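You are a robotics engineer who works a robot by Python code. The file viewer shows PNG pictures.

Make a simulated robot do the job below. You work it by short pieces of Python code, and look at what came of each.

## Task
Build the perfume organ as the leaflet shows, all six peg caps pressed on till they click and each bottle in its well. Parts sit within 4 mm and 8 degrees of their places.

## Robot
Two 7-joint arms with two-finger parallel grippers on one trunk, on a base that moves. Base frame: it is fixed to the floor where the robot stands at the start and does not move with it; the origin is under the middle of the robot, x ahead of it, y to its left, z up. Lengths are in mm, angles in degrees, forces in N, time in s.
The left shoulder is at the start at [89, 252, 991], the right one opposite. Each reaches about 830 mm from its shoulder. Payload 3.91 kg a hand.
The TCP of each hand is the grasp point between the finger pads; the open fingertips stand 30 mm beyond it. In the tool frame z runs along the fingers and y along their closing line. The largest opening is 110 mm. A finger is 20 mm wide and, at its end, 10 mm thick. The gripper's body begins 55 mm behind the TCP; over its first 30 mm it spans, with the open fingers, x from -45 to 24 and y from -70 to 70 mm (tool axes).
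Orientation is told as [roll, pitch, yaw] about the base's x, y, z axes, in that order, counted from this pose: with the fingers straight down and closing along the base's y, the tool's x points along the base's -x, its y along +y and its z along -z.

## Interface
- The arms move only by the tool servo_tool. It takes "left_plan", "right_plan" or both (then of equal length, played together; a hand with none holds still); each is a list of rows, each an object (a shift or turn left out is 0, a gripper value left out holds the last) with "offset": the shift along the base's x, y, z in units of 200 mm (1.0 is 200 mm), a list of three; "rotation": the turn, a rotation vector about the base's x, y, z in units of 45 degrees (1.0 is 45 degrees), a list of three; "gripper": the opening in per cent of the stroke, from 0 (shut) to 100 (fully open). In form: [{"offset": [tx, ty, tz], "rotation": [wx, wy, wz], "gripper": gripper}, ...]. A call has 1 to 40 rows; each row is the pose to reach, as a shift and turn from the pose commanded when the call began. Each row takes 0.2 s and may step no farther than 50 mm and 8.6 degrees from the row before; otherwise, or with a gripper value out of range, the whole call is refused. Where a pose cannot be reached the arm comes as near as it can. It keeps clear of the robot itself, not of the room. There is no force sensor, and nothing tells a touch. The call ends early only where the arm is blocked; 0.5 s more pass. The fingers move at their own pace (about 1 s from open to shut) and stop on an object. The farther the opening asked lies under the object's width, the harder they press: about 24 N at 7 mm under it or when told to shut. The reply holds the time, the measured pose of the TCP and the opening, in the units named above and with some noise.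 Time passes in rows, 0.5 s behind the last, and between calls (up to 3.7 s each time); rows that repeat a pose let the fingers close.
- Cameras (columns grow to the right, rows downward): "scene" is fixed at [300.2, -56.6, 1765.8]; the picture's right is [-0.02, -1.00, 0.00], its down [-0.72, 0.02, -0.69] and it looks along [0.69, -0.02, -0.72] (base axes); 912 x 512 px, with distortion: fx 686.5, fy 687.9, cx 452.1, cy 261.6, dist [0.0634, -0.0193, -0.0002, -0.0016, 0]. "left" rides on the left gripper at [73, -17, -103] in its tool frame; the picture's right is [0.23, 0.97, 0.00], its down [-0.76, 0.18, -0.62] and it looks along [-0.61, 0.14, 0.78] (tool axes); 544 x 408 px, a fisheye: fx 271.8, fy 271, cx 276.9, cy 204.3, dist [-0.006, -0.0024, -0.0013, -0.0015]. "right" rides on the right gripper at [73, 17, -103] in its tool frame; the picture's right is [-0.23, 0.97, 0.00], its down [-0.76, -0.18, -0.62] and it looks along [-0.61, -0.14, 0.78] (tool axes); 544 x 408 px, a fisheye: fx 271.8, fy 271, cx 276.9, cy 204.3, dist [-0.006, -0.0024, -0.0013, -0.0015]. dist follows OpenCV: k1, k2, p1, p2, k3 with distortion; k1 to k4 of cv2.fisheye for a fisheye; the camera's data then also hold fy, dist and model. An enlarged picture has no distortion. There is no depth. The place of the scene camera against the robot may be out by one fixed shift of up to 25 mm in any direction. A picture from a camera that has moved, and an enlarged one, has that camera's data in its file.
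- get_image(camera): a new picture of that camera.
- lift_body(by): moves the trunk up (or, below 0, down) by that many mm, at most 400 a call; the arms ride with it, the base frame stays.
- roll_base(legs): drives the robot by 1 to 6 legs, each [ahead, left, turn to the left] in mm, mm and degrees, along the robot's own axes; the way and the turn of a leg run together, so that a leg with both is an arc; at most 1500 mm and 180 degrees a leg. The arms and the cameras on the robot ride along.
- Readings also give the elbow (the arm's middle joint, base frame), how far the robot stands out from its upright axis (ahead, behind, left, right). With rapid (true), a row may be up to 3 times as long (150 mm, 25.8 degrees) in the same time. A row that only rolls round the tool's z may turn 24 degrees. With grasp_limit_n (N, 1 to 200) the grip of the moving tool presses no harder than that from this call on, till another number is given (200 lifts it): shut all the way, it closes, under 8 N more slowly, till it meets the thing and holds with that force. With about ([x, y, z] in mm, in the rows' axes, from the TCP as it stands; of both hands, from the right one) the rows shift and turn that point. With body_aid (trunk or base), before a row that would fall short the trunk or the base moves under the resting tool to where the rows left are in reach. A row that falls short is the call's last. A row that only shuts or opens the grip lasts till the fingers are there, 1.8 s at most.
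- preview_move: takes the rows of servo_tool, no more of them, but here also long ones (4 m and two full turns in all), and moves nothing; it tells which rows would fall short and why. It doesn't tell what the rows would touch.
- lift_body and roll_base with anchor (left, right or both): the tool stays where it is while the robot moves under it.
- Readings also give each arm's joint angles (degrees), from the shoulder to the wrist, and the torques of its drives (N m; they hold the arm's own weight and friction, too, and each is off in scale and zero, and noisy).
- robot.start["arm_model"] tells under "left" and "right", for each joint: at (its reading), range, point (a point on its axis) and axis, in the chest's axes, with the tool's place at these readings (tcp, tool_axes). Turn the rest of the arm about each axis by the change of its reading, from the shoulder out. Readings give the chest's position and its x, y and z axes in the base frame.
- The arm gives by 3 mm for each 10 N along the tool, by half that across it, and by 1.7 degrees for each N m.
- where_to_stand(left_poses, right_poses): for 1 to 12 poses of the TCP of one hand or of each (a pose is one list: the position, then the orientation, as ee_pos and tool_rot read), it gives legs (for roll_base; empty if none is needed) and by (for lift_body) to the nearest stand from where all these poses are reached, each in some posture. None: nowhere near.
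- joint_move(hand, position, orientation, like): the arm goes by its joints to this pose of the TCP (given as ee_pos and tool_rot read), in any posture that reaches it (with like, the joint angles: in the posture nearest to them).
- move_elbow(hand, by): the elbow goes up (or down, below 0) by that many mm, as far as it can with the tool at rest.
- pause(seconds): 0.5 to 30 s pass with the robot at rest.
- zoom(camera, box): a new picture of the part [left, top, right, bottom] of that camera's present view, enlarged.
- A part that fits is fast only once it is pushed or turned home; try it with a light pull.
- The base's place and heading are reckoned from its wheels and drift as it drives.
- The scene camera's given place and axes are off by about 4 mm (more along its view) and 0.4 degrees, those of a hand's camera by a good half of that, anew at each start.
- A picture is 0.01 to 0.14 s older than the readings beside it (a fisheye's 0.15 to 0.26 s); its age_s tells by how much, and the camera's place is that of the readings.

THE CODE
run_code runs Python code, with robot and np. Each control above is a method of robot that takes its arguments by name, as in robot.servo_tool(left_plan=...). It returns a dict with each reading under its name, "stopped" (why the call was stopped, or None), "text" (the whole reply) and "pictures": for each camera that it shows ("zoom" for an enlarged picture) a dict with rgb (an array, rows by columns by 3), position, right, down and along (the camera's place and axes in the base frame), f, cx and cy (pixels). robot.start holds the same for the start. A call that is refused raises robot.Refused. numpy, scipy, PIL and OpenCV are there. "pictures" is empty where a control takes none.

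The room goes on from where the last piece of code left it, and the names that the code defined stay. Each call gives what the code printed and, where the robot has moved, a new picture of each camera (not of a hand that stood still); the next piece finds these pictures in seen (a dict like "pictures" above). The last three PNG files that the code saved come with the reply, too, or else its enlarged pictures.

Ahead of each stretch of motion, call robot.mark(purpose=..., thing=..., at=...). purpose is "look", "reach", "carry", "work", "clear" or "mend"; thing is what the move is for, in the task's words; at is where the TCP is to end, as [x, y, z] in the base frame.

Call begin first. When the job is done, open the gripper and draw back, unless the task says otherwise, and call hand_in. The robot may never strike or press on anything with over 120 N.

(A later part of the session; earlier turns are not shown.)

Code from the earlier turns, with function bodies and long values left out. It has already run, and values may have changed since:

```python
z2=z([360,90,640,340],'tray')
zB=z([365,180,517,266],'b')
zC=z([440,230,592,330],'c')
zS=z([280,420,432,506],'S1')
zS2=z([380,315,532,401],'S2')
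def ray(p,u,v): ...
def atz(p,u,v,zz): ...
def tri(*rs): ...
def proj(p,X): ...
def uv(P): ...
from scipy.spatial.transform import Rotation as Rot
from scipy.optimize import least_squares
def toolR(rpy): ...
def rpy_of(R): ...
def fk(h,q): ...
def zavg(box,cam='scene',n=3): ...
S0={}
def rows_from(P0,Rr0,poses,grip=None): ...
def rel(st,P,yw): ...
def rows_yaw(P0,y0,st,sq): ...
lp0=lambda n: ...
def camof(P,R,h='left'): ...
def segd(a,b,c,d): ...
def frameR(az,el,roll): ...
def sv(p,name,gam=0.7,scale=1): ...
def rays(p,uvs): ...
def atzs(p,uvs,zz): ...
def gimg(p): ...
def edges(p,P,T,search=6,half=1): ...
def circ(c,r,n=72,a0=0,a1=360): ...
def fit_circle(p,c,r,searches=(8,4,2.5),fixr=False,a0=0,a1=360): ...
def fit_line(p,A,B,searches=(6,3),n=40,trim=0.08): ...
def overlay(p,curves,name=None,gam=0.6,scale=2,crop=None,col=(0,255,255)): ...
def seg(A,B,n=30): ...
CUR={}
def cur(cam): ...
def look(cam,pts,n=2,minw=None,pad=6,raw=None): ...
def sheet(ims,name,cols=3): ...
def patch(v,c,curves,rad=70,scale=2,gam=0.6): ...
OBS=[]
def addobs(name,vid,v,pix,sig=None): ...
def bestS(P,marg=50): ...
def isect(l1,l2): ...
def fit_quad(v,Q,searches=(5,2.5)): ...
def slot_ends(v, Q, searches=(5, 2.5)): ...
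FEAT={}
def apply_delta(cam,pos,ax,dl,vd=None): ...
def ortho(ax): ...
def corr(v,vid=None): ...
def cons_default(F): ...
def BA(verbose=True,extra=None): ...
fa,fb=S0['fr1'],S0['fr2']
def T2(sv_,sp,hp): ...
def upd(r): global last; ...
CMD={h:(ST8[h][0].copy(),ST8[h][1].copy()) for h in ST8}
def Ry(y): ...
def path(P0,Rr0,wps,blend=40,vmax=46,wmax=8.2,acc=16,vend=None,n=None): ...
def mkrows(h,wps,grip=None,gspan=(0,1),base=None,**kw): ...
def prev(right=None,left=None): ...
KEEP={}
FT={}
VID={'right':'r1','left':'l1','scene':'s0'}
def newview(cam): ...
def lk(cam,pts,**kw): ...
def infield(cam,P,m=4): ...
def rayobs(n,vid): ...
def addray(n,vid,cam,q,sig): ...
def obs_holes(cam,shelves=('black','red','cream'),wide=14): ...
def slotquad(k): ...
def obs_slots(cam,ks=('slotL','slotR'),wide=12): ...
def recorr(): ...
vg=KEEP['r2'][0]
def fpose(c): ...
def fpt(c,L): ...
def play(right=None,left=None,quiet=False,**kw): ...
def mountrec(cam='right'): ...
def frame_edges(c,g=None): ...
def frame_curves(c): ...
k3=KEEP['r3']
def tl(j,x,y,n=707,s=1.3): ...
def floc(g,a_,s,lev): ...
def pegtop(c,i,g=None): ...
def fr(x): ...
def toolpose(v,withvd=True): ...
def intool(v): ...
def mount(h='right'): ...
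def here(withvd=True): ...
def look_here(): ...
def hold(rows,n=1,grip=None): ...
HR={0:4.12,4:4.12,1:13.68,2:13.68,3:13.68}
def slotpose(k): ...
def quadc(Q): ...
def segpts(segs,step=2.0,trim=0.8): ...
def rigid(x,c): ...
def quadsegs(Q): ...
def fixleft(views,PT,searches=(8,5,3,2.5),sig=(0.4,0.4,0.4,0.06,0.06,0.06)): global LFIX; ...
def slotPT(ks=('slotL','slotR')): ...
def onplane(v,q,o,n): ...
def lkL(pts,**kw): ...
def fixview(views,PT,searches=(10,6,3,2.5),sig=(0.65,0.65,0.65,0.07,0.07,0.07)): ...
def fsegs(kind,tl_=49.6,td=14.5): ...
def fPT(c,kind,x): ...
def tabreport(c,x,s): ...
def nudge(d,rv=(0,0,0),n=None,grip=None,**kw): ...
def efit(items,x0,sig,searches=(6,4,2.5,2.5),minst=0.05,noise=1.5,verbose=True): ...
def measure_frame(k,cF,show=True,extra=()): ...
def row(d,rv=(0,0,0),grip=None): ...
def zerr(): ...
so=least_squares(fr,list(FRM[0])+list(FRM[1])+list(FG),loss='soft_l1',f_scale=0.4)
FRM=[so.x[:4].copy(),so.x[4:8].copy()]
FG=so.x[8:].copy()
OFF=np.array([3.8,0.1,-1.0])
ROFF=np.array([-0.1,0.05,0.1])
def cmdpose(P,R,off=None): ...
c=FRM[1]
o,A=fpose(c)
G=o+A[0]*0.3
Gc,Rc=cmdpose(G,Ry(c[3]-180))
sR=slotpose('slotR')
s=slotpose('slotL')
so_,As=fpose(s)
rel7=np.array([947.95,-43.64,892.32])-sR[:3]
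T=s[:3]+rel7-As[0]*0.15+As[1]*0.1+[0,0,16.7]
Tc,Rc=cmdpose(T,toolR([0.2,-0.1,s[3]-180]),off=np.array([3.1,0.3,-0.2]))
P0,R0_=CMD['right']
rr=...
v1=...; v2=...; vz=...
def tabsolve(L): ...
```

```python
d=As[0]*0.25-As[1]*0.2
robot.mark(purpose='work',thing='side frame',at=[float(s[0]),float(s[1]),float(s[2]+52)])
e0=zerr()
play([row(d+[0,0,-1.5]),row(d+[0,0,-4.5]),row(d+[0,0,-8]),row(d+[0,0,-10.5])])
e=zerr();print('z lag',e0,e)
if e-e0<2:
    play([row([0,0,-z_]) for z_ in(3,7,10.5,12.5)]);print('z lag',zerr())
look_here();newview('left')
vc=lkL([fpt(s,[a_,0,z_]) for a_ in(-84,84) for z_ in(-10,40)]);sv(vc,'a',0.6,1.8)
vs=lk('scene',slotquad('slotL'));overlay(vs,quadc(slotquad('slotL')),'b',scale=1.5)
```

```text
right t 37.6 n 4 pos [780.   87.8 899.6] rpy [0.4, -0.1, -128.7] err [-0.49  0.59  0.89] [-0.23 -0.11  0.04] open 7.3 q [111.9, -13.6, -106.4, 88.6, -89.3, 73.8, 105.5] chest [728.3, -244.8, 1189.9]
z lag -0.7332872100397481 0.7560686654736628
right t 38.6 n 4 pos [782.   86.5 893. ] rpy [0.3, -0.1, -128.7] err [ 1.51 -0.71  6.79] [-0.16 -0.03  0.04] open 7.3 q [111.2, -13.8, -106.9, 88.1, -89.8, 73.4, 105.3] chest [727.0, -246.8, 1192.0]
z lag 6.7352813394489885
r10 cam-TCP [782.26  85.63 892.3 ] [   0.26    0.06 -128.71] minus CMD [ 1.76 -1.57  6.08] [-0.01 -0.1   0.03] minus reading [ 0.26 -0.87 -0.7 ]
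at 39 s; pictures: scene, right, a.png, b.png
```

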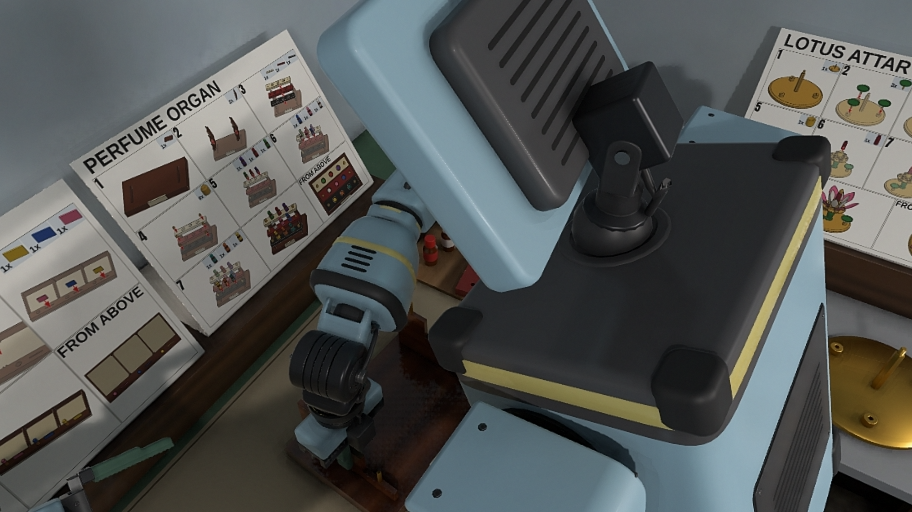

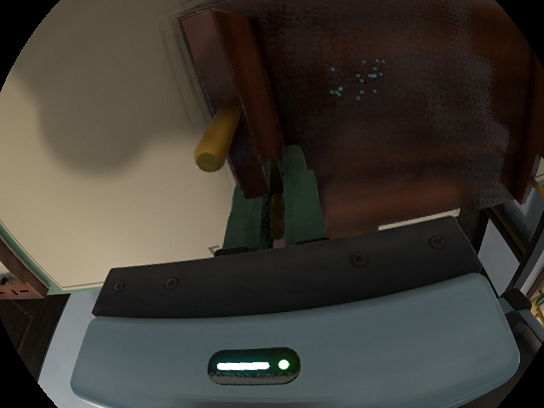

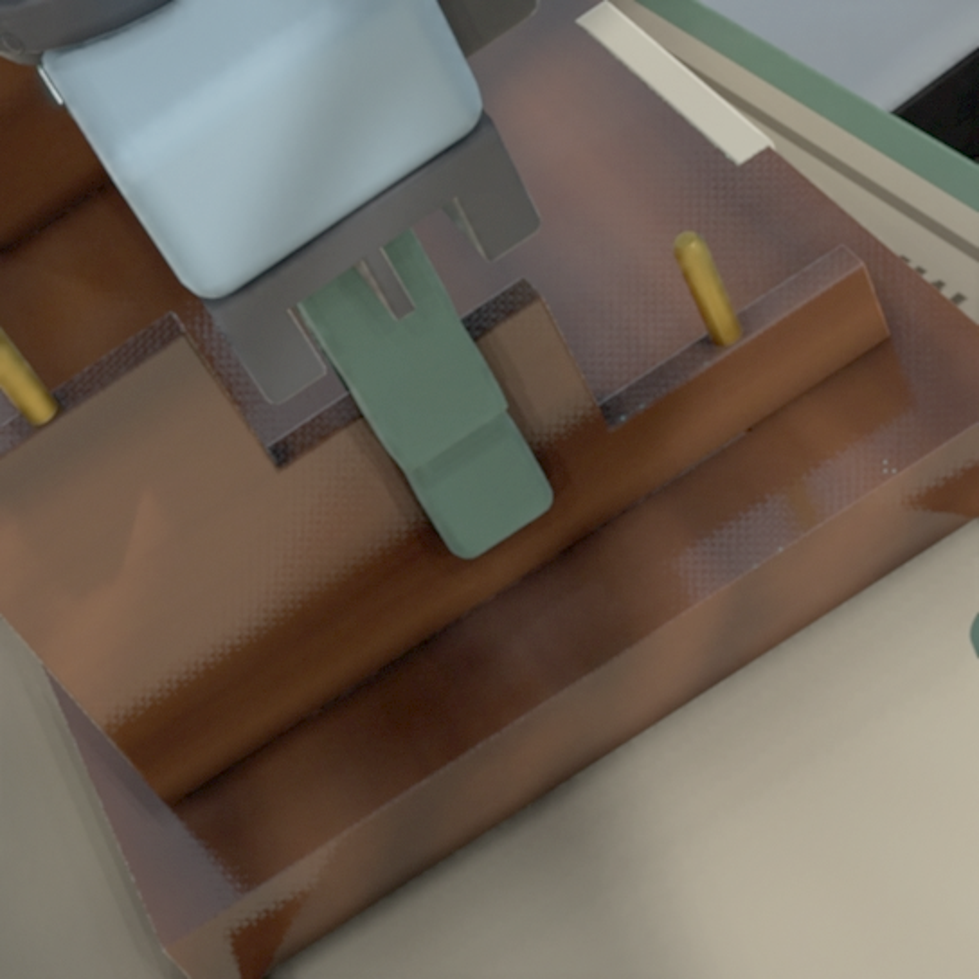

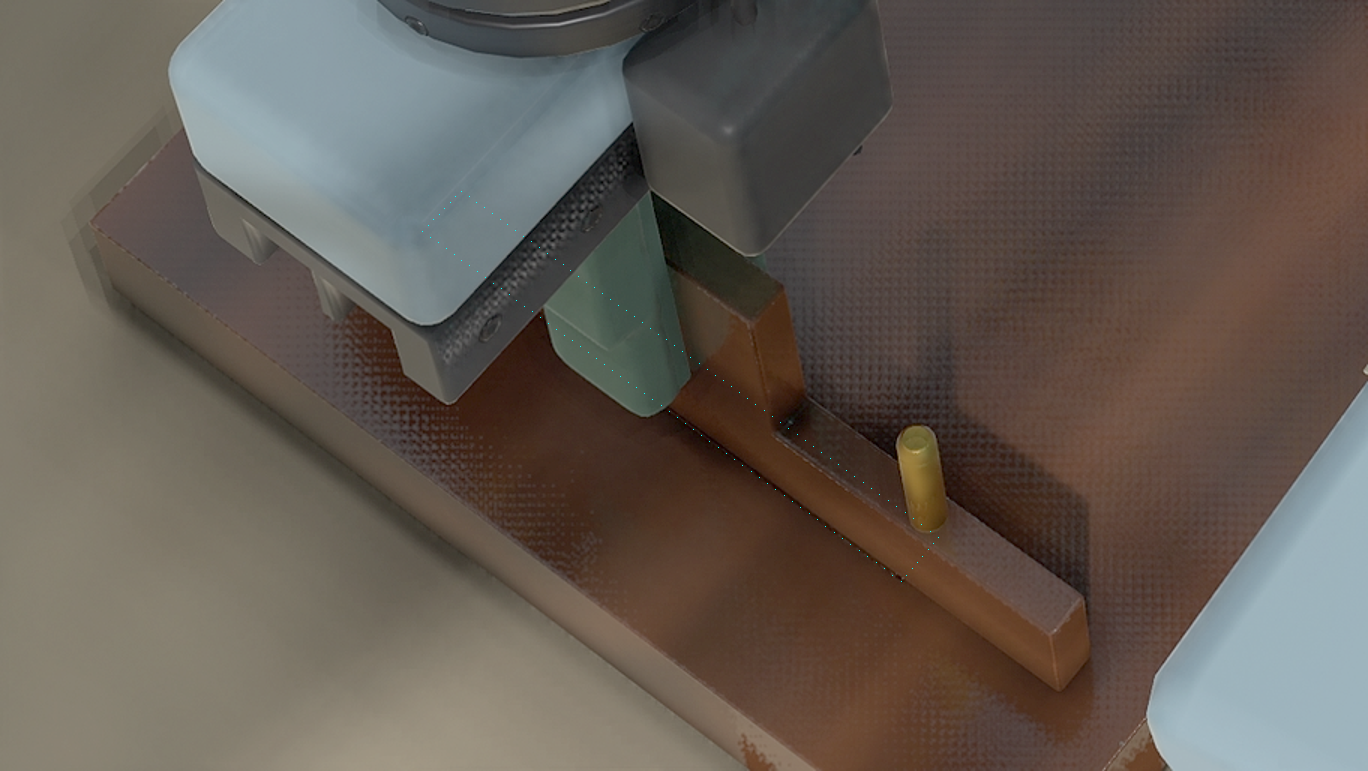

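```python
recorr();corr(z2)
btop=dict(yellow=(588,143),orange=(628,168),purple=(583,189),teal=(656,210),blue=(437,184),green=(393,211),pink=(373,242),white=(348,274),red=(311,303))
print(tri(ray(z2,*btop['blue']),ray(corr(vg),306/1.6,33/1.6)))
ALLV=list(S0.values())+[v for k in('r1','r2','r3') for v in KEEP[k]]
def views_of(c,m=35):
    out={}
    for v in ALLV:
        if (c-v['position'])@v['along']<20: continue
        q=proj(v,[c])[0];H,Wd=v['rgb'].shape[:2];mm=m*v['f']/np.dot(c-v['position'],v['along'])/3
        if mm<q[0]<Wd-mm and mm<q[1]<H-mm:
            key=v.get('vid') or 's'
            if key not in out or v['f']>out[key]['f']: out[key]=v
    return out
zb_=tri(ray(z2,*btop['blue']),ray(vg,306/1.6,33/1.6))[0][2]
BOT={};pat=[]
for n,q in btop.items():
    c=atz(z2,*q,zb_);vs=views_of(c);rs=[];info=[]
    for k,v in vs.items():
        res=fit_circle(v,c,8.7,searches=(8,5,3,2))
        if res is None: continue
        info.append((k,(res[0]-c)[:2].round(1).tolist(),round(float(res[1]),2),round(res[2],2),res[3]))
        if n in('pink','white','yellow','purple'): pat.append(patch(v,res[0],[circ(res[0],res[1],40)[0]],rad=65,scale=2))
    BOT[n]=c;print(n,c,uv(c),info)
sheet(pat,'sheet',5)
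```

```text
(array([1340.16, -153.07,  889.24]), [0.1, 0.1])
yellow [1395.29 -303.77  889.24] [309.   140.71] [('s', [-0.8, -0.2], 9.78, 0.11, 80), ('r1', [-0.5, 0.5], 9.72, 0.09, 76), ('r2', [1.4, 1.0], 9.58, 0.06, 68)]
orange [1355.54 -335.61  889.24] [292.5   92.52] [('s', [-1.3, -0.5], 9.76, 0.07, 80), ('r1', [-1.0, 0.5], 9.69, 0.09, 74), ('r2', [0.9, 0.9], 9.57, 0.04, 66)]
purple [1326.65 -288.26  889.24] [242.74 117.02] [('s', [-1.1, 0.1], 9.79, 0.08, 69), ('r1', [-0.6, 0.7], 9.68, 0.05, 66), ('r2', [1.5, 0.6], 9.03, 0.11, 75)]
teal [1293.76 -350.51  889.24] [248.32  46.83] [('s', [-0.1, -0.2], 9.13, 0.05, 75), ('r1', [-0.1, 0.9], 9.55, 0.04, 68)]
blue [1340.12 -152.94  889.24] [181.59 238.49] [('s', [-1.2, -0.8], 9.26, 0.09, 72), ('r1', [-1.2, -1.1], 9.58, 0.04, 78), ('r2', [0.7, -0.5], 9.51, 0.05, 81)]
green [1303.31 -109.42  889.24] [127.2  255.51] [('s', [-0.7, 0.3], 9.74, 0.06, 79), ('r1', [0.2, -0.5], 9.43, 0.07, 35), ('r2', [2.0, 0.3], 9.42, 0.04, 80)]
pink [1261.61  -88.9   889.24] [ 80.99 250.49] [('s', [-1.1, -0.3], 9.69, 0.04, 68), ('r1', [0.4, -0.4], 9.15, 0.08, 68), ('r2', [0.2, -0.8], 9.57, 0.1, 53)]
white [1220.66  -64.86  889.24] [ 33.54 248.85] [('s', [-0.9, -0.6], 9.08, 0.1, 70), ('r1', [-0.3, -1.3], 9.6, 0.03, 78)]
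red [1185.7   -31.71  889.24] [-13.74 258.11] [('s', [-1.5, 0.0], 9.65, 0.04, 71), ('r1', [0.1, -0.8], 9.54, 0.07, 88)]
at 39 s; pictures: sheet.png
```

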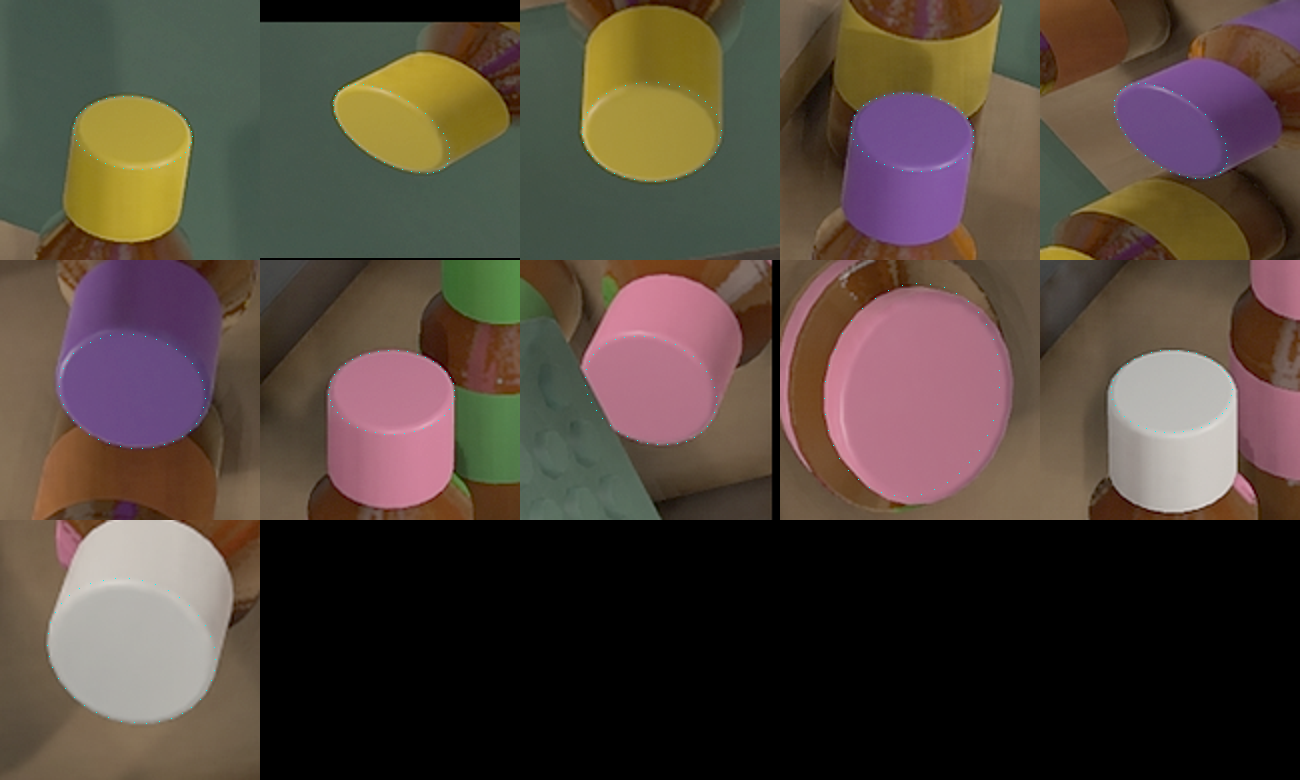

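```python
w=intool(corr(FT['r110'][1]))
for q in[(99,193),(160,177),(195,187),(275,279),(335,279),(410,355),(544,470)]: print(onplane(w,q,np.array([10.,0,0]),np.array([1.,0,0])))
def shelfpose(k):
    Pp=np.array([FEAT[f'{k}{i}'] for i in range(5)]);dd=Pp[4]-Pp[0];return np.r_[Pp.mean(0),np.degrees(np.arctan2(dd[1],dd[0]))]
def spose(c):
    a_=np.radians(c[3]);return np.array(c[:3]),np.array([[np.cos(a_),np.sin(a_),0],[-np.sin(a_),np.cos(a_),0],[0,0,1]])
corr(zC);corr(zB)
for k in('black','red','cream'):
    c=shelfpose(k);o,A=spose(c);print(k,c,uv(c),[(A@(FEAT[f'{k}{i}']-o)).round(2).tolist() for i in range(5)])
o,A=spose(shelfpose('cream'));print([A@(atz(zC,*q,o[2])-o) for q in[(436,343),(570,398)]],A@(onplane(zC,(568,428),o-A[0]*124.4,A[0])-o))
o,A=spose(shelfpose('red'));print([A@(atz(zC,*q,o[2])-o) for q in[(145,301),(280,342)]],A@(onplane(zC,(279,371),o-A[0]*124.4,A[0])-o))
o,A=spose(shelfpose('black'));print([A@(atz(zB,*q,o[2])-o) for q in[(56,421),(189,484),(599,24)]])
ctop=[(541,296),(527,317),(498,360),(465,402),(504,460),(404,208)]
print(tri(ray(fb,273,332),ray(corr(k3[0]),*tl(0,111,644))))
CAP=[atz(z2,*q,843) for q in ctop]
for k in('black','red','cream'):
    o,A=spose(shelfpose(k));print(k,{n:(A@(np.array(c)+[3,0,0]-o))[:2].round().tolist() for n,c in BOT.items() if abs((A@(c-o))[1])<75},[(A@(c-o))[:2].round().tolist() for c in CAP if abs((A@(c-o))[1])<75])
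print('riser',uv(atz(zB,180,227,817)),[uv(atz(zB,162,18,h)) for h in (900,910,920)])
```

```text
[10.   54.21 28.56]
[10.   61.21 29.31]
[10.   63.61 25.08]
[10.   63.34  2.69]
[10.   67.94  0.59]
[ 10.    67.93 -13.66]
[ 10.    69.12 -30.94]
black [1296.02  -17.33  841.83  -33.1 ] [ 71.7  329.36] [[-105.0, 0.02, 0.0], [-58.0, -0.04, 0.0], [-0.02, -0.01, -0.0], [58.04, 0.01, -0.0], [104.99, 0.02, 0.0]]
red [1208.94 -148.65  841.83  -24.99] [ 68.54 171.83] [[-104.96, 0.03, -0.01], [-58.05, 0.07, -0.0], [-0.06, -0.08, 0.01], [58.02, -0.04, 0.0], [105.05, 0.03, -0.0]]
cream [1174.44 -259.67  841.83  -33.05] [98.9 59.6] [[-105.04, -0.0, -0.0], [-58.02, 0.0, -0.0], [0.0, 0.01, -0.0], [57.99, -0.01, 0.01], [105.07, -0.0, 0.0]]
[array([-125.8 ,   24.69,   -0.  ]), array([-124.78,  -24.33,    0.  ])] [-124.4   -24.94  -15.52]
[array([-125.2,   24. ,    0. ]), array([-124.95,  -24.72,    0.  ])] [-124.4   -24.65  -15.55]
[array([-123.8,   24.4,    0. ]), array([-125.41,  -25.68,    0.  ]), array([124.97, -24.92,   0.  ])]
(array([1366.7 , -125.96,  840.75]), [0.5, 0.5])
black {'green': [59.0, -72.0], 'red': [-82.0, -71.0]} [[113.0, -54.0]]
red {'yellow': [237.0, -61.0], 'blue': [123.0, 53.0]} [[61.0, -73.0], [30.0, -70.0], [-30.0, -63.0], [-88.0, -52.0]]
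cream {'orange': [196.0, 37.0], 'purple': [146.0, 61.0], 'teal': [152.0, -9.0]} [[39.0, 48.0], [8.0, 47.0], [-53.0, 46.0], [-111.0, 48.0], [-151.0, -9.0]]
riser [ 62.73 386.57] [array([ 68.58, 391.15]), array([ 58.8 , 383.95]), array([ 49.01, 376.74])]
at 39 s; pictures: none, as the robot has not moved
```

```python
OFF=np.array([2.9,0.1,-0.5])
def shelf_grasp(k,dx):
    c=shelfpose(k);o,A=spose(c);return o+A[0]*dx+[0,0,-11.5+30],Ry(c[3])
G,RG=shelf_grasp('black',12);Gc,Rc=cmdpose(G,RG)
P0,R0_=CMD['right']
robot.mark(purpose='clear',thing='side frame',at=[float(P0[0]),float(P0[1]),1000.])
play([row([0,0,3]),row([0,0,6.5],grip=40),row([0,0,6.5],grip=40)],quiet=True)
P0,R0_=CMD['right']
rr=mkrows('right',[([P0[0],P0[1],1015],R0_),([Gc[0]-25,Gc[1]-40,1000],Rc),([Gc[0],Gc[1],945],Rc),(Gc+[0,0,25],Rc)],blend=[50,50,30],grip=58,gspan=(0.3,1))
if prev(rr):
    robot.mark(purpose='reach',thing='black shelf',at=[float(a) for a in G])
    play(rr);look_here()
    obs_holes('right',shelves=('black','red'),wide=20);SD=BA(False);recorr();corr(CUR['right']);P,R=here();print(P-CMD['right'][0],P-G)
```

```text
every row is in reach
right t 43.7 n 20 pos [1306.3  -23.4  884.3] rpy [0.2, -0.2, -33.2] err [ 3.13  0.58 -1.53] [-0.04 -0.23 -0.  ] open 63.6 q [108.0, 49.8, -103.0, 84.3, -91.1, 73.8, -57.1] chest [726.8, -246.0, 1189.5]
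r11 cam-TCP [1304.73  -23.92  885.02] [  0.21  -0.11 -33.17] minus CMD [ 1.55  0.06 -0.81] [ 0.02 -0.16  0.03] minus reading [-1.57 -0.52  0.72]
black1 ok [-0.19 -0.51  0.  ] 13.55 0.057 74
black2 ok [-0.64 -0.32  0.  ] 13.62 0.041 78
black3 ok [-1.05 -0.14  0.  ] 13.59 0.042 81
red0 ok [0.17 0.31 0.  ] 4.27 0.044 90
red1 ok [-0.14  0.36  0.  ] 13.76 0.032 90
red2 ok [-0.4   0.57  0.  ] 13.85 0.046 90
red3 ok [-0.81  0.71  0.  ] 13.77 0.058 89
[ 1.89  0.54 -0.02] [-1.01  0.44 25.48]
at 44 s; pictures: scene, right, 524_zoom.png, 525_zoom.png, 526_zoom.png
```

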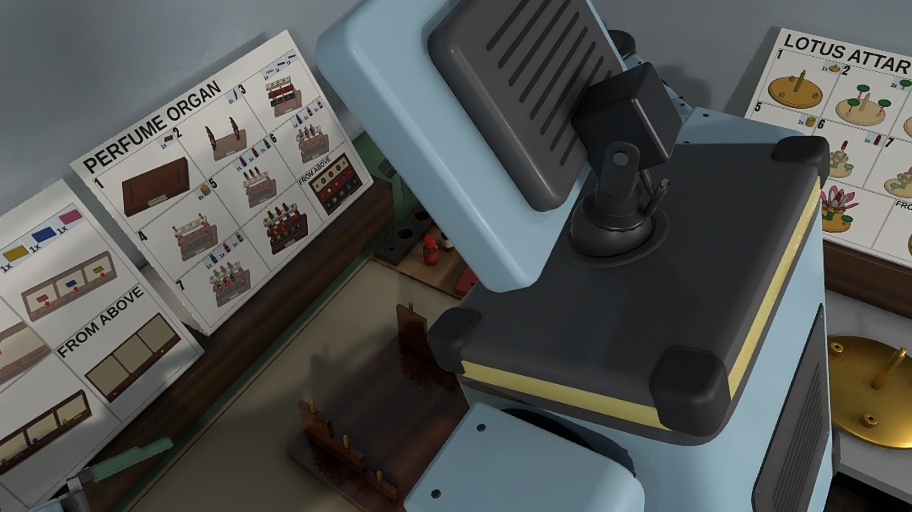

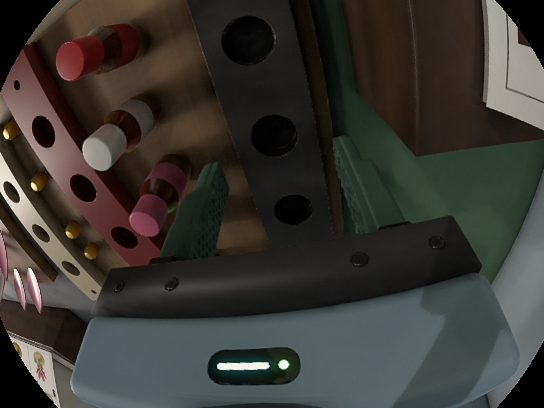

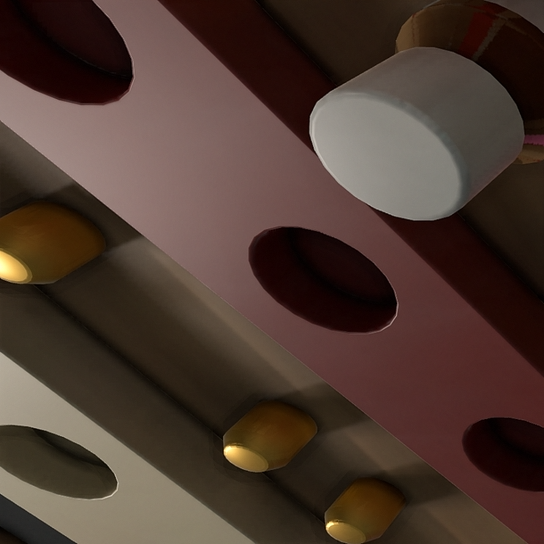

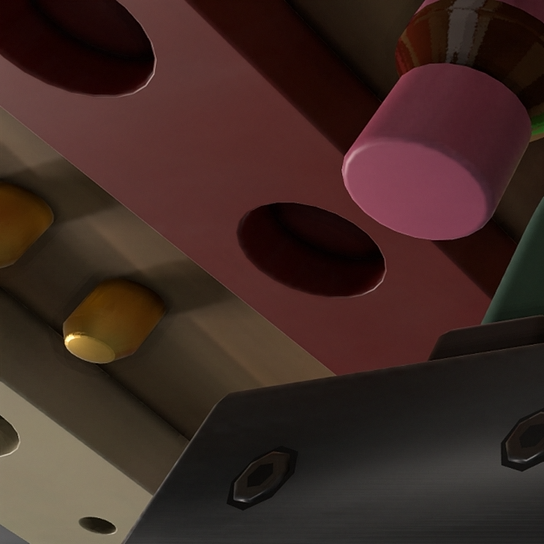

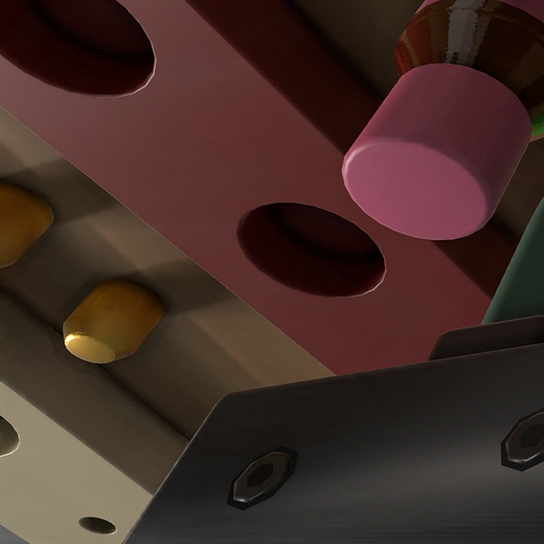

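```python
p=CUR['right'];X,e=tri(ray(p,417,156),ray(zB,162,18));print('riser corner',X,e,uv(X),'in tool at grasp',RG.T@(X-G))
KEEP['r11']=[corr(dict(zavg(b,'right'),cam='right',vid='r11')) for b in ([45,10,150,110],[70,85,170,185],[115,145,215,245],[0,110,90,200],[40,190,130,280])]
newview('left');newview('scene')
sL,sR=slotpose('slotL'),slotpose('slotR')
vL=lkL([fpt(sL,[a_,0,z_]) for a_,z_ in((-84,0),(84,0),(84,115),(-84,45))]);vR=lkL([fpt(sR,[a_,0,z_]) for a_,z_ in((-84,0),(84,0),(84,115),(-84,45))])
vS=lk('scene',[fpt(sL,[a_,0,z_]) for a_,z_ in((-84,0),(84,0),(84,115),(-84,45))]);vS2=lk('scene',[pegtop(sR,2)])
sheet([overlay(v,frame_curves(sL)+frame_curves(sR),scale=1.4) for v in(vL,vR)],'a',2)
sheet([overlay(v,frame_curves(sL)+frame_curves(sR),scale=1.4) for v in(vS,vS2)],'b',1)
```

```text
riser corner [1317.49   36.19  907.43] [0.3, 0.3] [ 61.15 386.06] in tool at grasp [ 23.25  56.56 -47.1 ]
at 44 s; pictures: a.png, b.png
```

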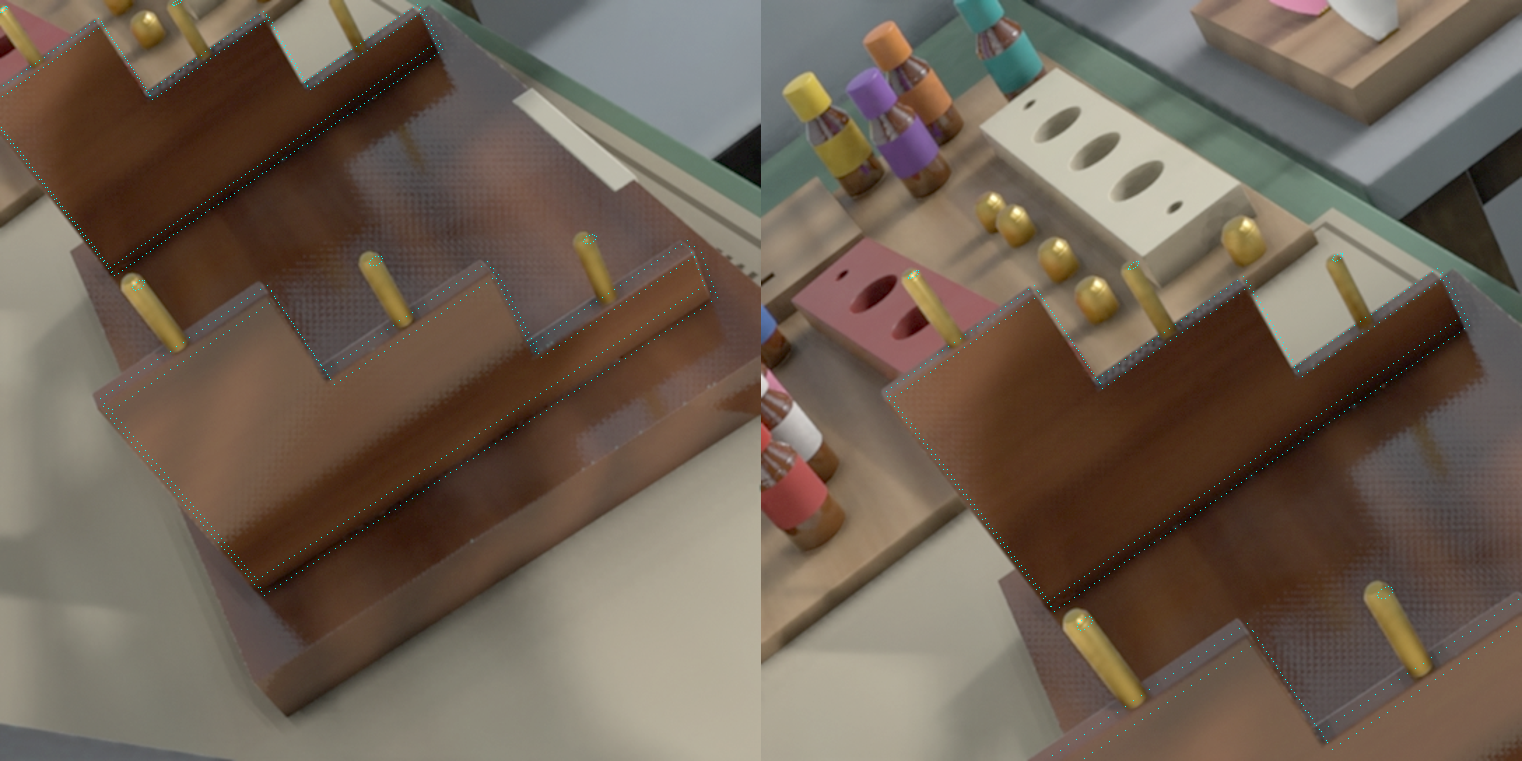

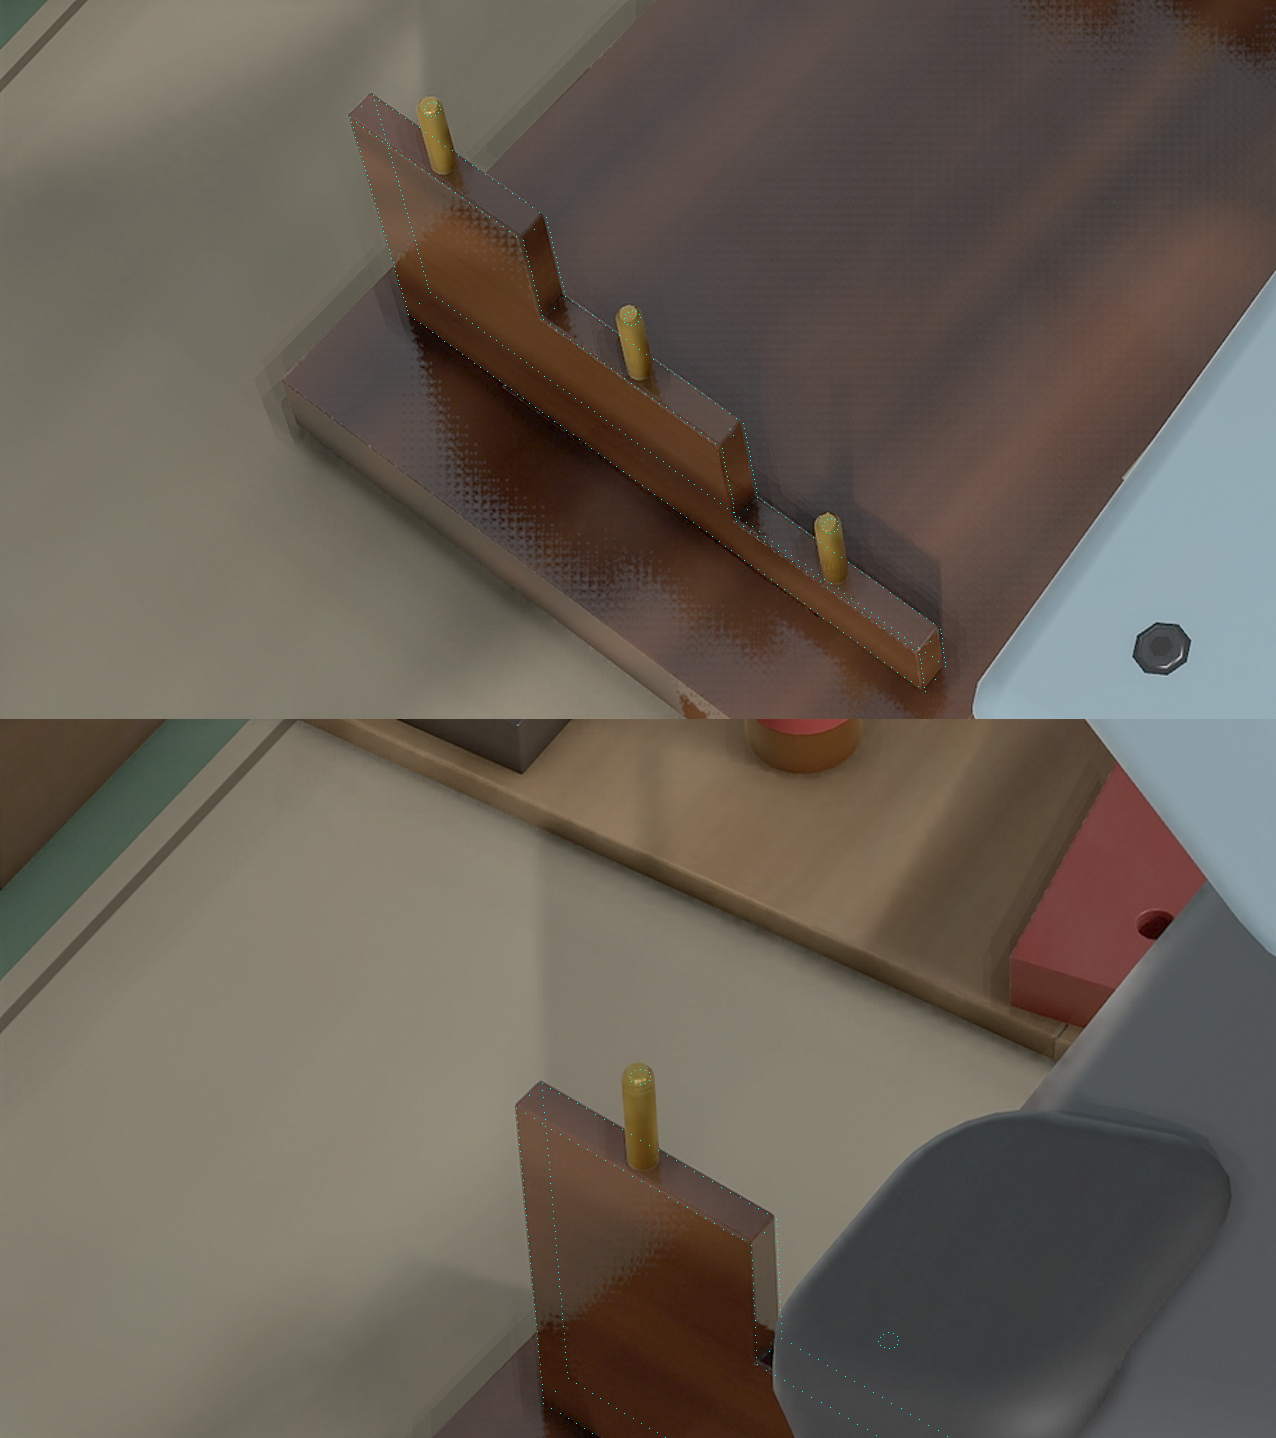

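```python
P,R=here();d=G-P
play(hold(nudge(d,n=4),1,0));look_here()
def fit_held_shelf(k,c0,idx=(1,2,3),wide=25):
    """pose of the held shelf from its wells in the right camera"""
    o,A=spose(c0);items=[];xs={0:-105,1:-58,2:0,3:58,4:105};vs=[]
    for i in idx:
        c=o+A[0]*xs[i];v=lk('right',circ(c,HR[i]+4,8)[0]);vs.append((v,i))
        items.append((v,lambda x,c=c,i=i:rigid(x,o)(*circ(c,HR[i]+x[6],60))))
    x=efit(items,np.zeros(7),[2,2,1.5,.4,.4,.5,0.1],searches=(wide,12,6,3,2.5))
    Rm=Rot.from_rotvec(np.radians(x[3:6])).as_matrix()
    sheet([overlay(v,[f(x)[0]],scale=0.8) for v,f in items],'wells',3)
    return o+x[:3],A@Rm.T
o,A=fit_held_shelf('black',shelfpose('black'))
P,R=here();INH=(R.T@(o-P),A@R);print('shelf in tool',INH)
```

```text
right t 45.7 n 5 pos [1305.4  -25.2  857.8] rpy [0.2, -0.2, -33.2] err [ 1.21 -0.78 -2.55] [-0.04 -0.23 -0.  ] open 49.9 q [105.4, 49.0, -103.4, 82.7, -92.3, 71.2, -57.4] chest [726.8, -245.9, 1189.5]
r12 cam-TCP [1305.19  -23.49  859.18] [  0.23  -0.08 -33.18] minus CMD [ 1.    0.93 -1.17] [ 0.05 -0.14  0.02] minus reading [-0.21  1.71  1.38]
efit [-0.92 -0.14  0.    0.13 -0.29 -0.12  0.02] +- [0.03 0.04 0.08 0.23 0.17 0.04 0.02] n [56, 57, 41] med px 0.47
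shelf in tool (array([11.64, -0.58, 17.4 ]), array([[-1., -0., -0.],
       [-0.,  1., -0.],
       [ 0., -0., -1.]]))
at 46 s; pictures: scene, right, wells.png
```

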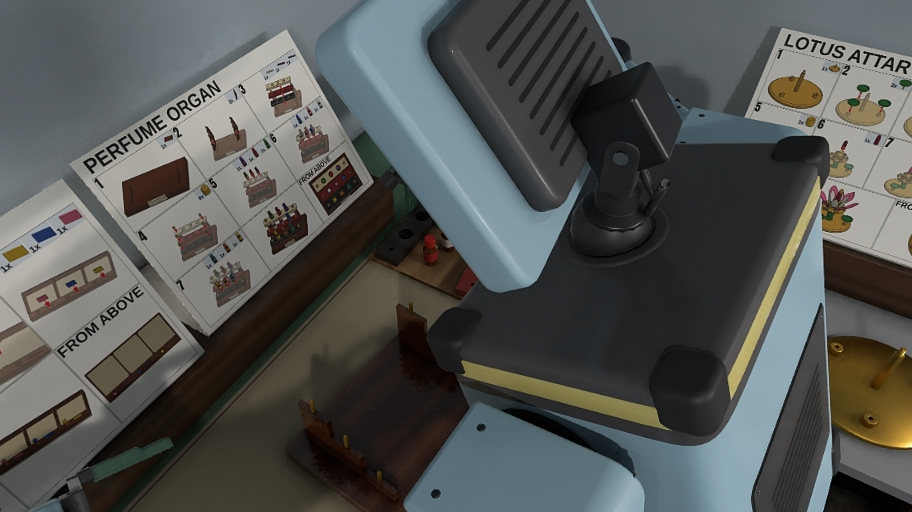

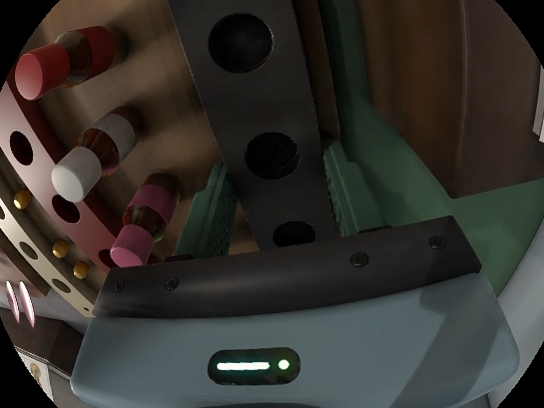

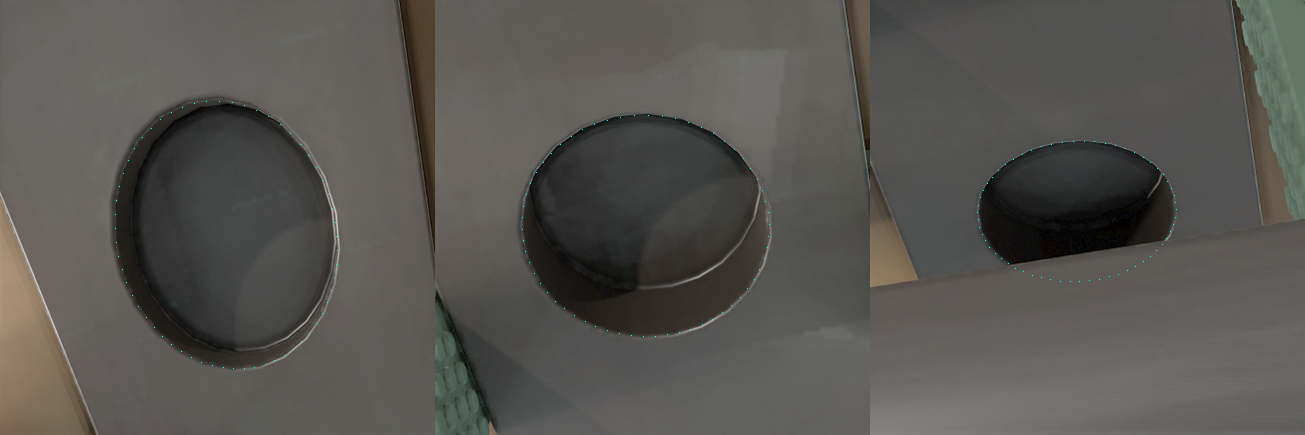

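```python
OBS_T=list(OBS)
sL,sR=slotpose('slotL'),slotpose('slotR');ORG=np.r_[(sL[:3]+sR[:3])/2,sL[3]-90];oO,AO=spose(ORG);print(ORG,np.linalg.norm(sL[:3]-sR[:3]))
TH=15.7
def orgp(x,y,z_): return oO+np.array([x,y,z_])@AO
def step_z(l): return FG[1]+l*35.0
def tool_for(o,A,inh):
    R=A.T@inh[1];return o-R@inh[0],R
def shelf_target(l,up=0): return tool_for(orgp(0,(l-1)*55,step_z(l)+TH+up),AO,INH)
T,RT=shelf_target(0,24.4+13);Tc,Rc=cmdpose(T,RT,off=np.array([2.2,0.4,-0.3]));print(T,rpy_of(RT))
P0,R0_=CMD['right']
rr=mkrows('right',[([P0[0],P0[1],955],R0_),([1130,-25,1010],Rc),([Tc[0],Tc[1],1010],Rc),(Tc,Rc)],blend=[40,60,40],acc=14)
if prev(rr):
    robot.mark(purpose='carry',thing='black shelf',at=[float(a) for a in shelf_target(0)[0]])
    play(rr);P,R=look_here();newview('left');newview('scene')
```

```text
[865.19  21.75 839.57 -38.65] 210.158558047054
[840.33 -28.02 929.23] [ -0.03   0.09 -38.61]
every row is in reach
right t 49.8 n 18 pos [838.4 -29.  928.5] rpy [0.2, 0.0, -38.6] err [ 0.27 -0.58 -1.03] [ 0.02 -0.17  0.11] open 49.9 q [114.6, 3.6, -103.7, 121.0, -94.9, 77.2, 30.9] chest [729.1, -244.4, 1189.2]
r13 cam-TCP [838.18 -27.   928.19] [  0.14   0.01 -38.63] minus CMD [ 0.05  1.42 -1.34] [-0.02 -0.12  0.07] minus reading [-0.22  2.   -0.31]
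at 50 s; pictures: scene, right
```

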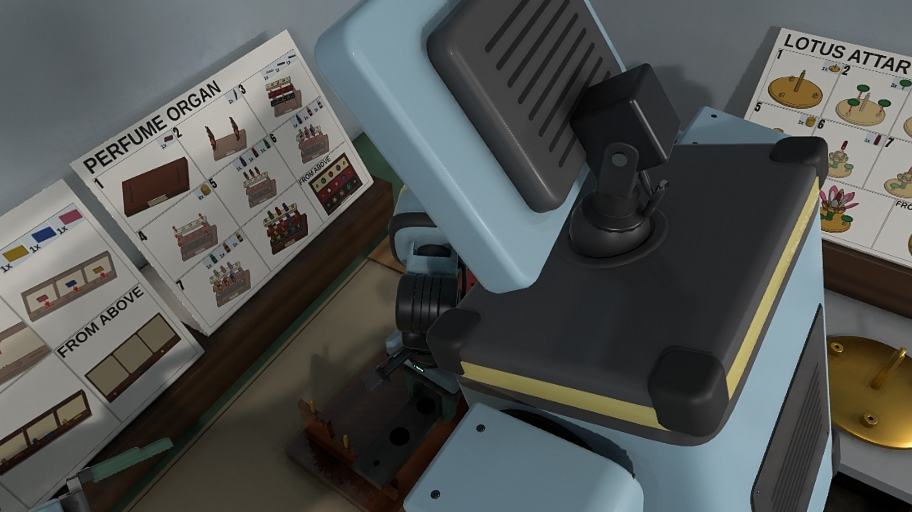

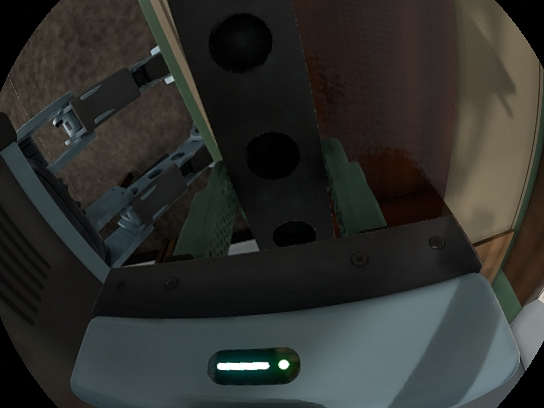

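```python
corr(zS);corr(zS2)
print([AO@(atz(v,*q,oO[2])-oO) for v,q in((zS,(35,167)),(zS2,(169,52)),(zS2,(740,388)))])
def plate_segs(g): # g: xl,xr,yf,yr
    return {'l':(orgp(g[0],g[2],0),orgp(g[0],g[3],0)),'r':(orgp(g[1],g[2],0),orgp(g[1],g[3],0)),'b':(orgp(g[0],g[3],0),orgp(g[1],g[3],0)),'f':(orgp(g[0],g[2],0),orgp(-45,g[2],0))}
PL=efit([(v,lambda g:segpts(plate_segs(g).values())) for v in(S0['b1'],S0['b2'],S0['b3'])],[-140,140,-95,95],[3,3,3,3],searches=(8,4,2.5))
def static_PT(level=0):
    ps=plate_segs(PL);g=FG;t=g[3]/2;a0,a1,a2,a3=g[4:8]-0.25;h1=g[1];h2=h1+35;h3=h2+35
    S=[ps['l'],(orgp(PL[0],PL[3],0),orgp(-115,PL[3],0)),(orgp(PL[0],PL[2],0),orgp(-110,PL[2],0))]
    S+=[(fpt(sL,[a3,-t,2]),fpt(sL,[a3,-t,h3-22])),(fpt(sL,[a0,-t,1]),fpt(sL,[a0,-t,h1-6])),(fpt(sR,[a3,-t,2]),fpt(sR,[a3,-t,h3-25]))]
    return segpts(S,step=1.5)
def left_fixed(pts_list):
    newview('left')
    vs=[lkL([orgp(PL[0],PL[2],0),orgp(PL[0],PL[3],0),fpt(sL,[84,0,90])])]+[lkL(p) for p in pts_list]
    fixview(vs,static_PT());return vs
def fit_shelf(o,A,views,sig=(1.2,1.2,.8,.15,.15,.15),searches=(8,5,3,2)):
    xs={0:-105,1:-58,2:0,3:58,4:105};items=[]
    for v,idx in views:
        def fn(x,idx=idx):
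            L=[circ(o+A[0]*xs[i],HR[i],40 if i in(1,2,3) else 24) for i in idx];return rigid(x,o)(np.vstack([l[0] for l in L]),np.vstack([l[1] for l in L]))
        items.append((v,fn))
    x=efit(items,np.zeros(6),sig,searches=searches,minst=0.04);Rm=Rot.from_rotvec(np.radians(x[3:6])).as_matrix()
    o2=o+x[:3];A2=A@Rm.T
    return o2,A2,[overlay(v,[f(x)[0],static_PT()[0]],scale=1.3,gam=0.5) for v,f in items]
P,R=here();o=P+R@INH[0];A=INH[1]@R.T
vs=left_fixed([[o-A[0]*125+A[1]*25,o-A[0]*125-A[1]*25,o]])
vS=lk('scene',[o-A[0]*125,o+A[0]*20])
o2,A2,ims=fit_shelf(o,A,[(vS,(0,1,2)),(vs[1],(0,1))])
def holereport(o2,A2,l):
    print('holes vs pegs (x along, y back, z bottom above step):',[(AO@(o2+A2[0]*s_*105-A2[2]*TH-orgp(s_*105,(l-1)*55,step_z(l)))).round(2).tolist() for s_ in(-1,1)])
    return AO@(o2-A2[2]*TH-orgp(0,(l-1)*55,step_z(l)))
holereport(o2,A2,0);sheet(ims,'sheet',2)
```

```text
[array([-139.67,   94.79,    0.  ]), array([139.65,  94.66,   0.  ]), array([139.85, -94.55,   0.  ])]
Traceback (most recent call last):
  File "code62", line 6, in <module>
    PL=efit([(v,lambda g:segpts(plate_segs(g).values())) for v in(S0['b1'],S0['b2'],S0['b3'])],[-140,140,-95,95],[3,3,3,3],searches=(8,4,2.5))
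  File "code47", line 20, in efit
    so=least_squares(f,x,x_scale=sig,max_nfev=25);x=so.x
  File "code47", line 17, in f
    r=np.concatenate([np.sum((proj(v,fn(x)[0][ok])-e)*n,1)*w for v,fn,e,n,ok,w in D if ok.any()])
                                     ~~~~~~~~^^^^
IndexError: boolean index did not match indexed array along axis 0; size of axis is 376 but size of corresponding boolean axis is 377
at 50 s; pictures: none, as the robot has not moved
```

```python
PL=np.array([-139.8,139.8,-94.7,94.8])
def static_PT(level=0):
    ps=plate_segs(PL);g=FG;t=g[3]/2;a0,a1,a2,a3=g[4:8]-0.25;h1=g[1];h2=h1+35;h3=h2+35
    S=[ps['l'],(orgp(PL[0],PL[3],0),orgp(-115,PL[3],0)),(orgp(PL[0],PL[2],0),orgp(-110,PL[2],0))]
    S+=[(fpt(sL,[a3,-t,2]),fpt(sL,[a3,-t,h3-22])),(fpt(sL,[a0,-t,1]),fpt(sL,[a0,-t,h1-6])),(fpt(sR,[a3,-t,2]),fpt(sR,[a3,-t,h3-25]))]
    return segpts(S,step=1.5)
def left_fixed(pts_list):
    newview('left')
    vs=[lkL([orgp(PL[0],PL[2],0),orgp(PL[0],PL[3],0),fpt(sL,[84,0,90])])]+[lkL(p) for p in pts_list]
    fixview(vs,static_PT());return vs
def fit_shelf(o,A,views,sig=(1.2,1.2,.8,.15,.15,.15),searches=(8,5,3,2)):
    xs={0:-105,1:-58,2:0,3:58,4:105};items=[]
    for v,idx in views:
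        def fn(x,idx=idx):
            L=[circ(o+A[0]*xs[i],HR[i],40 if i in(1,2,3) else 24) for i in idx];return rigid(x,o)(np.vstack([l[0] for l in L]),np.vstack([l[1] for l in L]))
        items.append((v,fn))
    x=efit(items,np.zeros(6),sig,searches=searches,minst=0.04);Rm=Rot.from_rotvec(np.radians(x[3:6])).as_matrix()
    o2=o+x[:3];A2=A@Rm.T
    return o2,A2,[overlay(v,[f(x)[0],static_PT()[0]],scale=1.3,gam=0.5) for v,f in items]
P,R=here();o=P+R@INH[0];A=INH[1]@R.T
vs=left_fixed([[o-A[0]*125+A[1]*25,o-A[0]*125-A[1]*25,o]])
vS=lk('scene',[o-A[0]*125,o+A[0]*20])
o2,A2,ims=fit_shelf(o,A,[(vS,(0,1,2)),(vs[1],(0,1))])
def holereport(o2,A2,l):
    print('holes vs pegs (x along, y back, z bottom above step):',[(AO@(o2+A2[0]*s_*105-A2[2]*TH-orgp(s_*105,(l-1)*55,step_z(l)))).round(2).tolist() for s_ in(-1,1)])
    return AO@(o2-A2[2]*TH-orgp(0,(l-1)*55,step_z(l)))
holereport(o2,A2,0);ims[0].save('a.png');sheet([ims[1],overlay(vs[0],[static_PT()[0]],scale=1.3)],'sheet',2)
```

```text
efit [ 1.25  0.53  0.73  0.04 -0.13  0.01] +- [0.36 0.35 0.36 0.05 0.05 0.04] n [230, 48] med px 0.3
efit [ 1.19  0.34 -0.07  0.01 -0.06 -0.04] +- [0.15 0.09 0.24 0.13 0.12 0.09] n [97, 29] med px 0.43
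holes vs pegs (x along, y back, z bottom above step): [[-1.55, 0.69, 36.06], [-1.55, 0.46, 36.49]]
at 50 s; pictures: a.png, sheet.png
```

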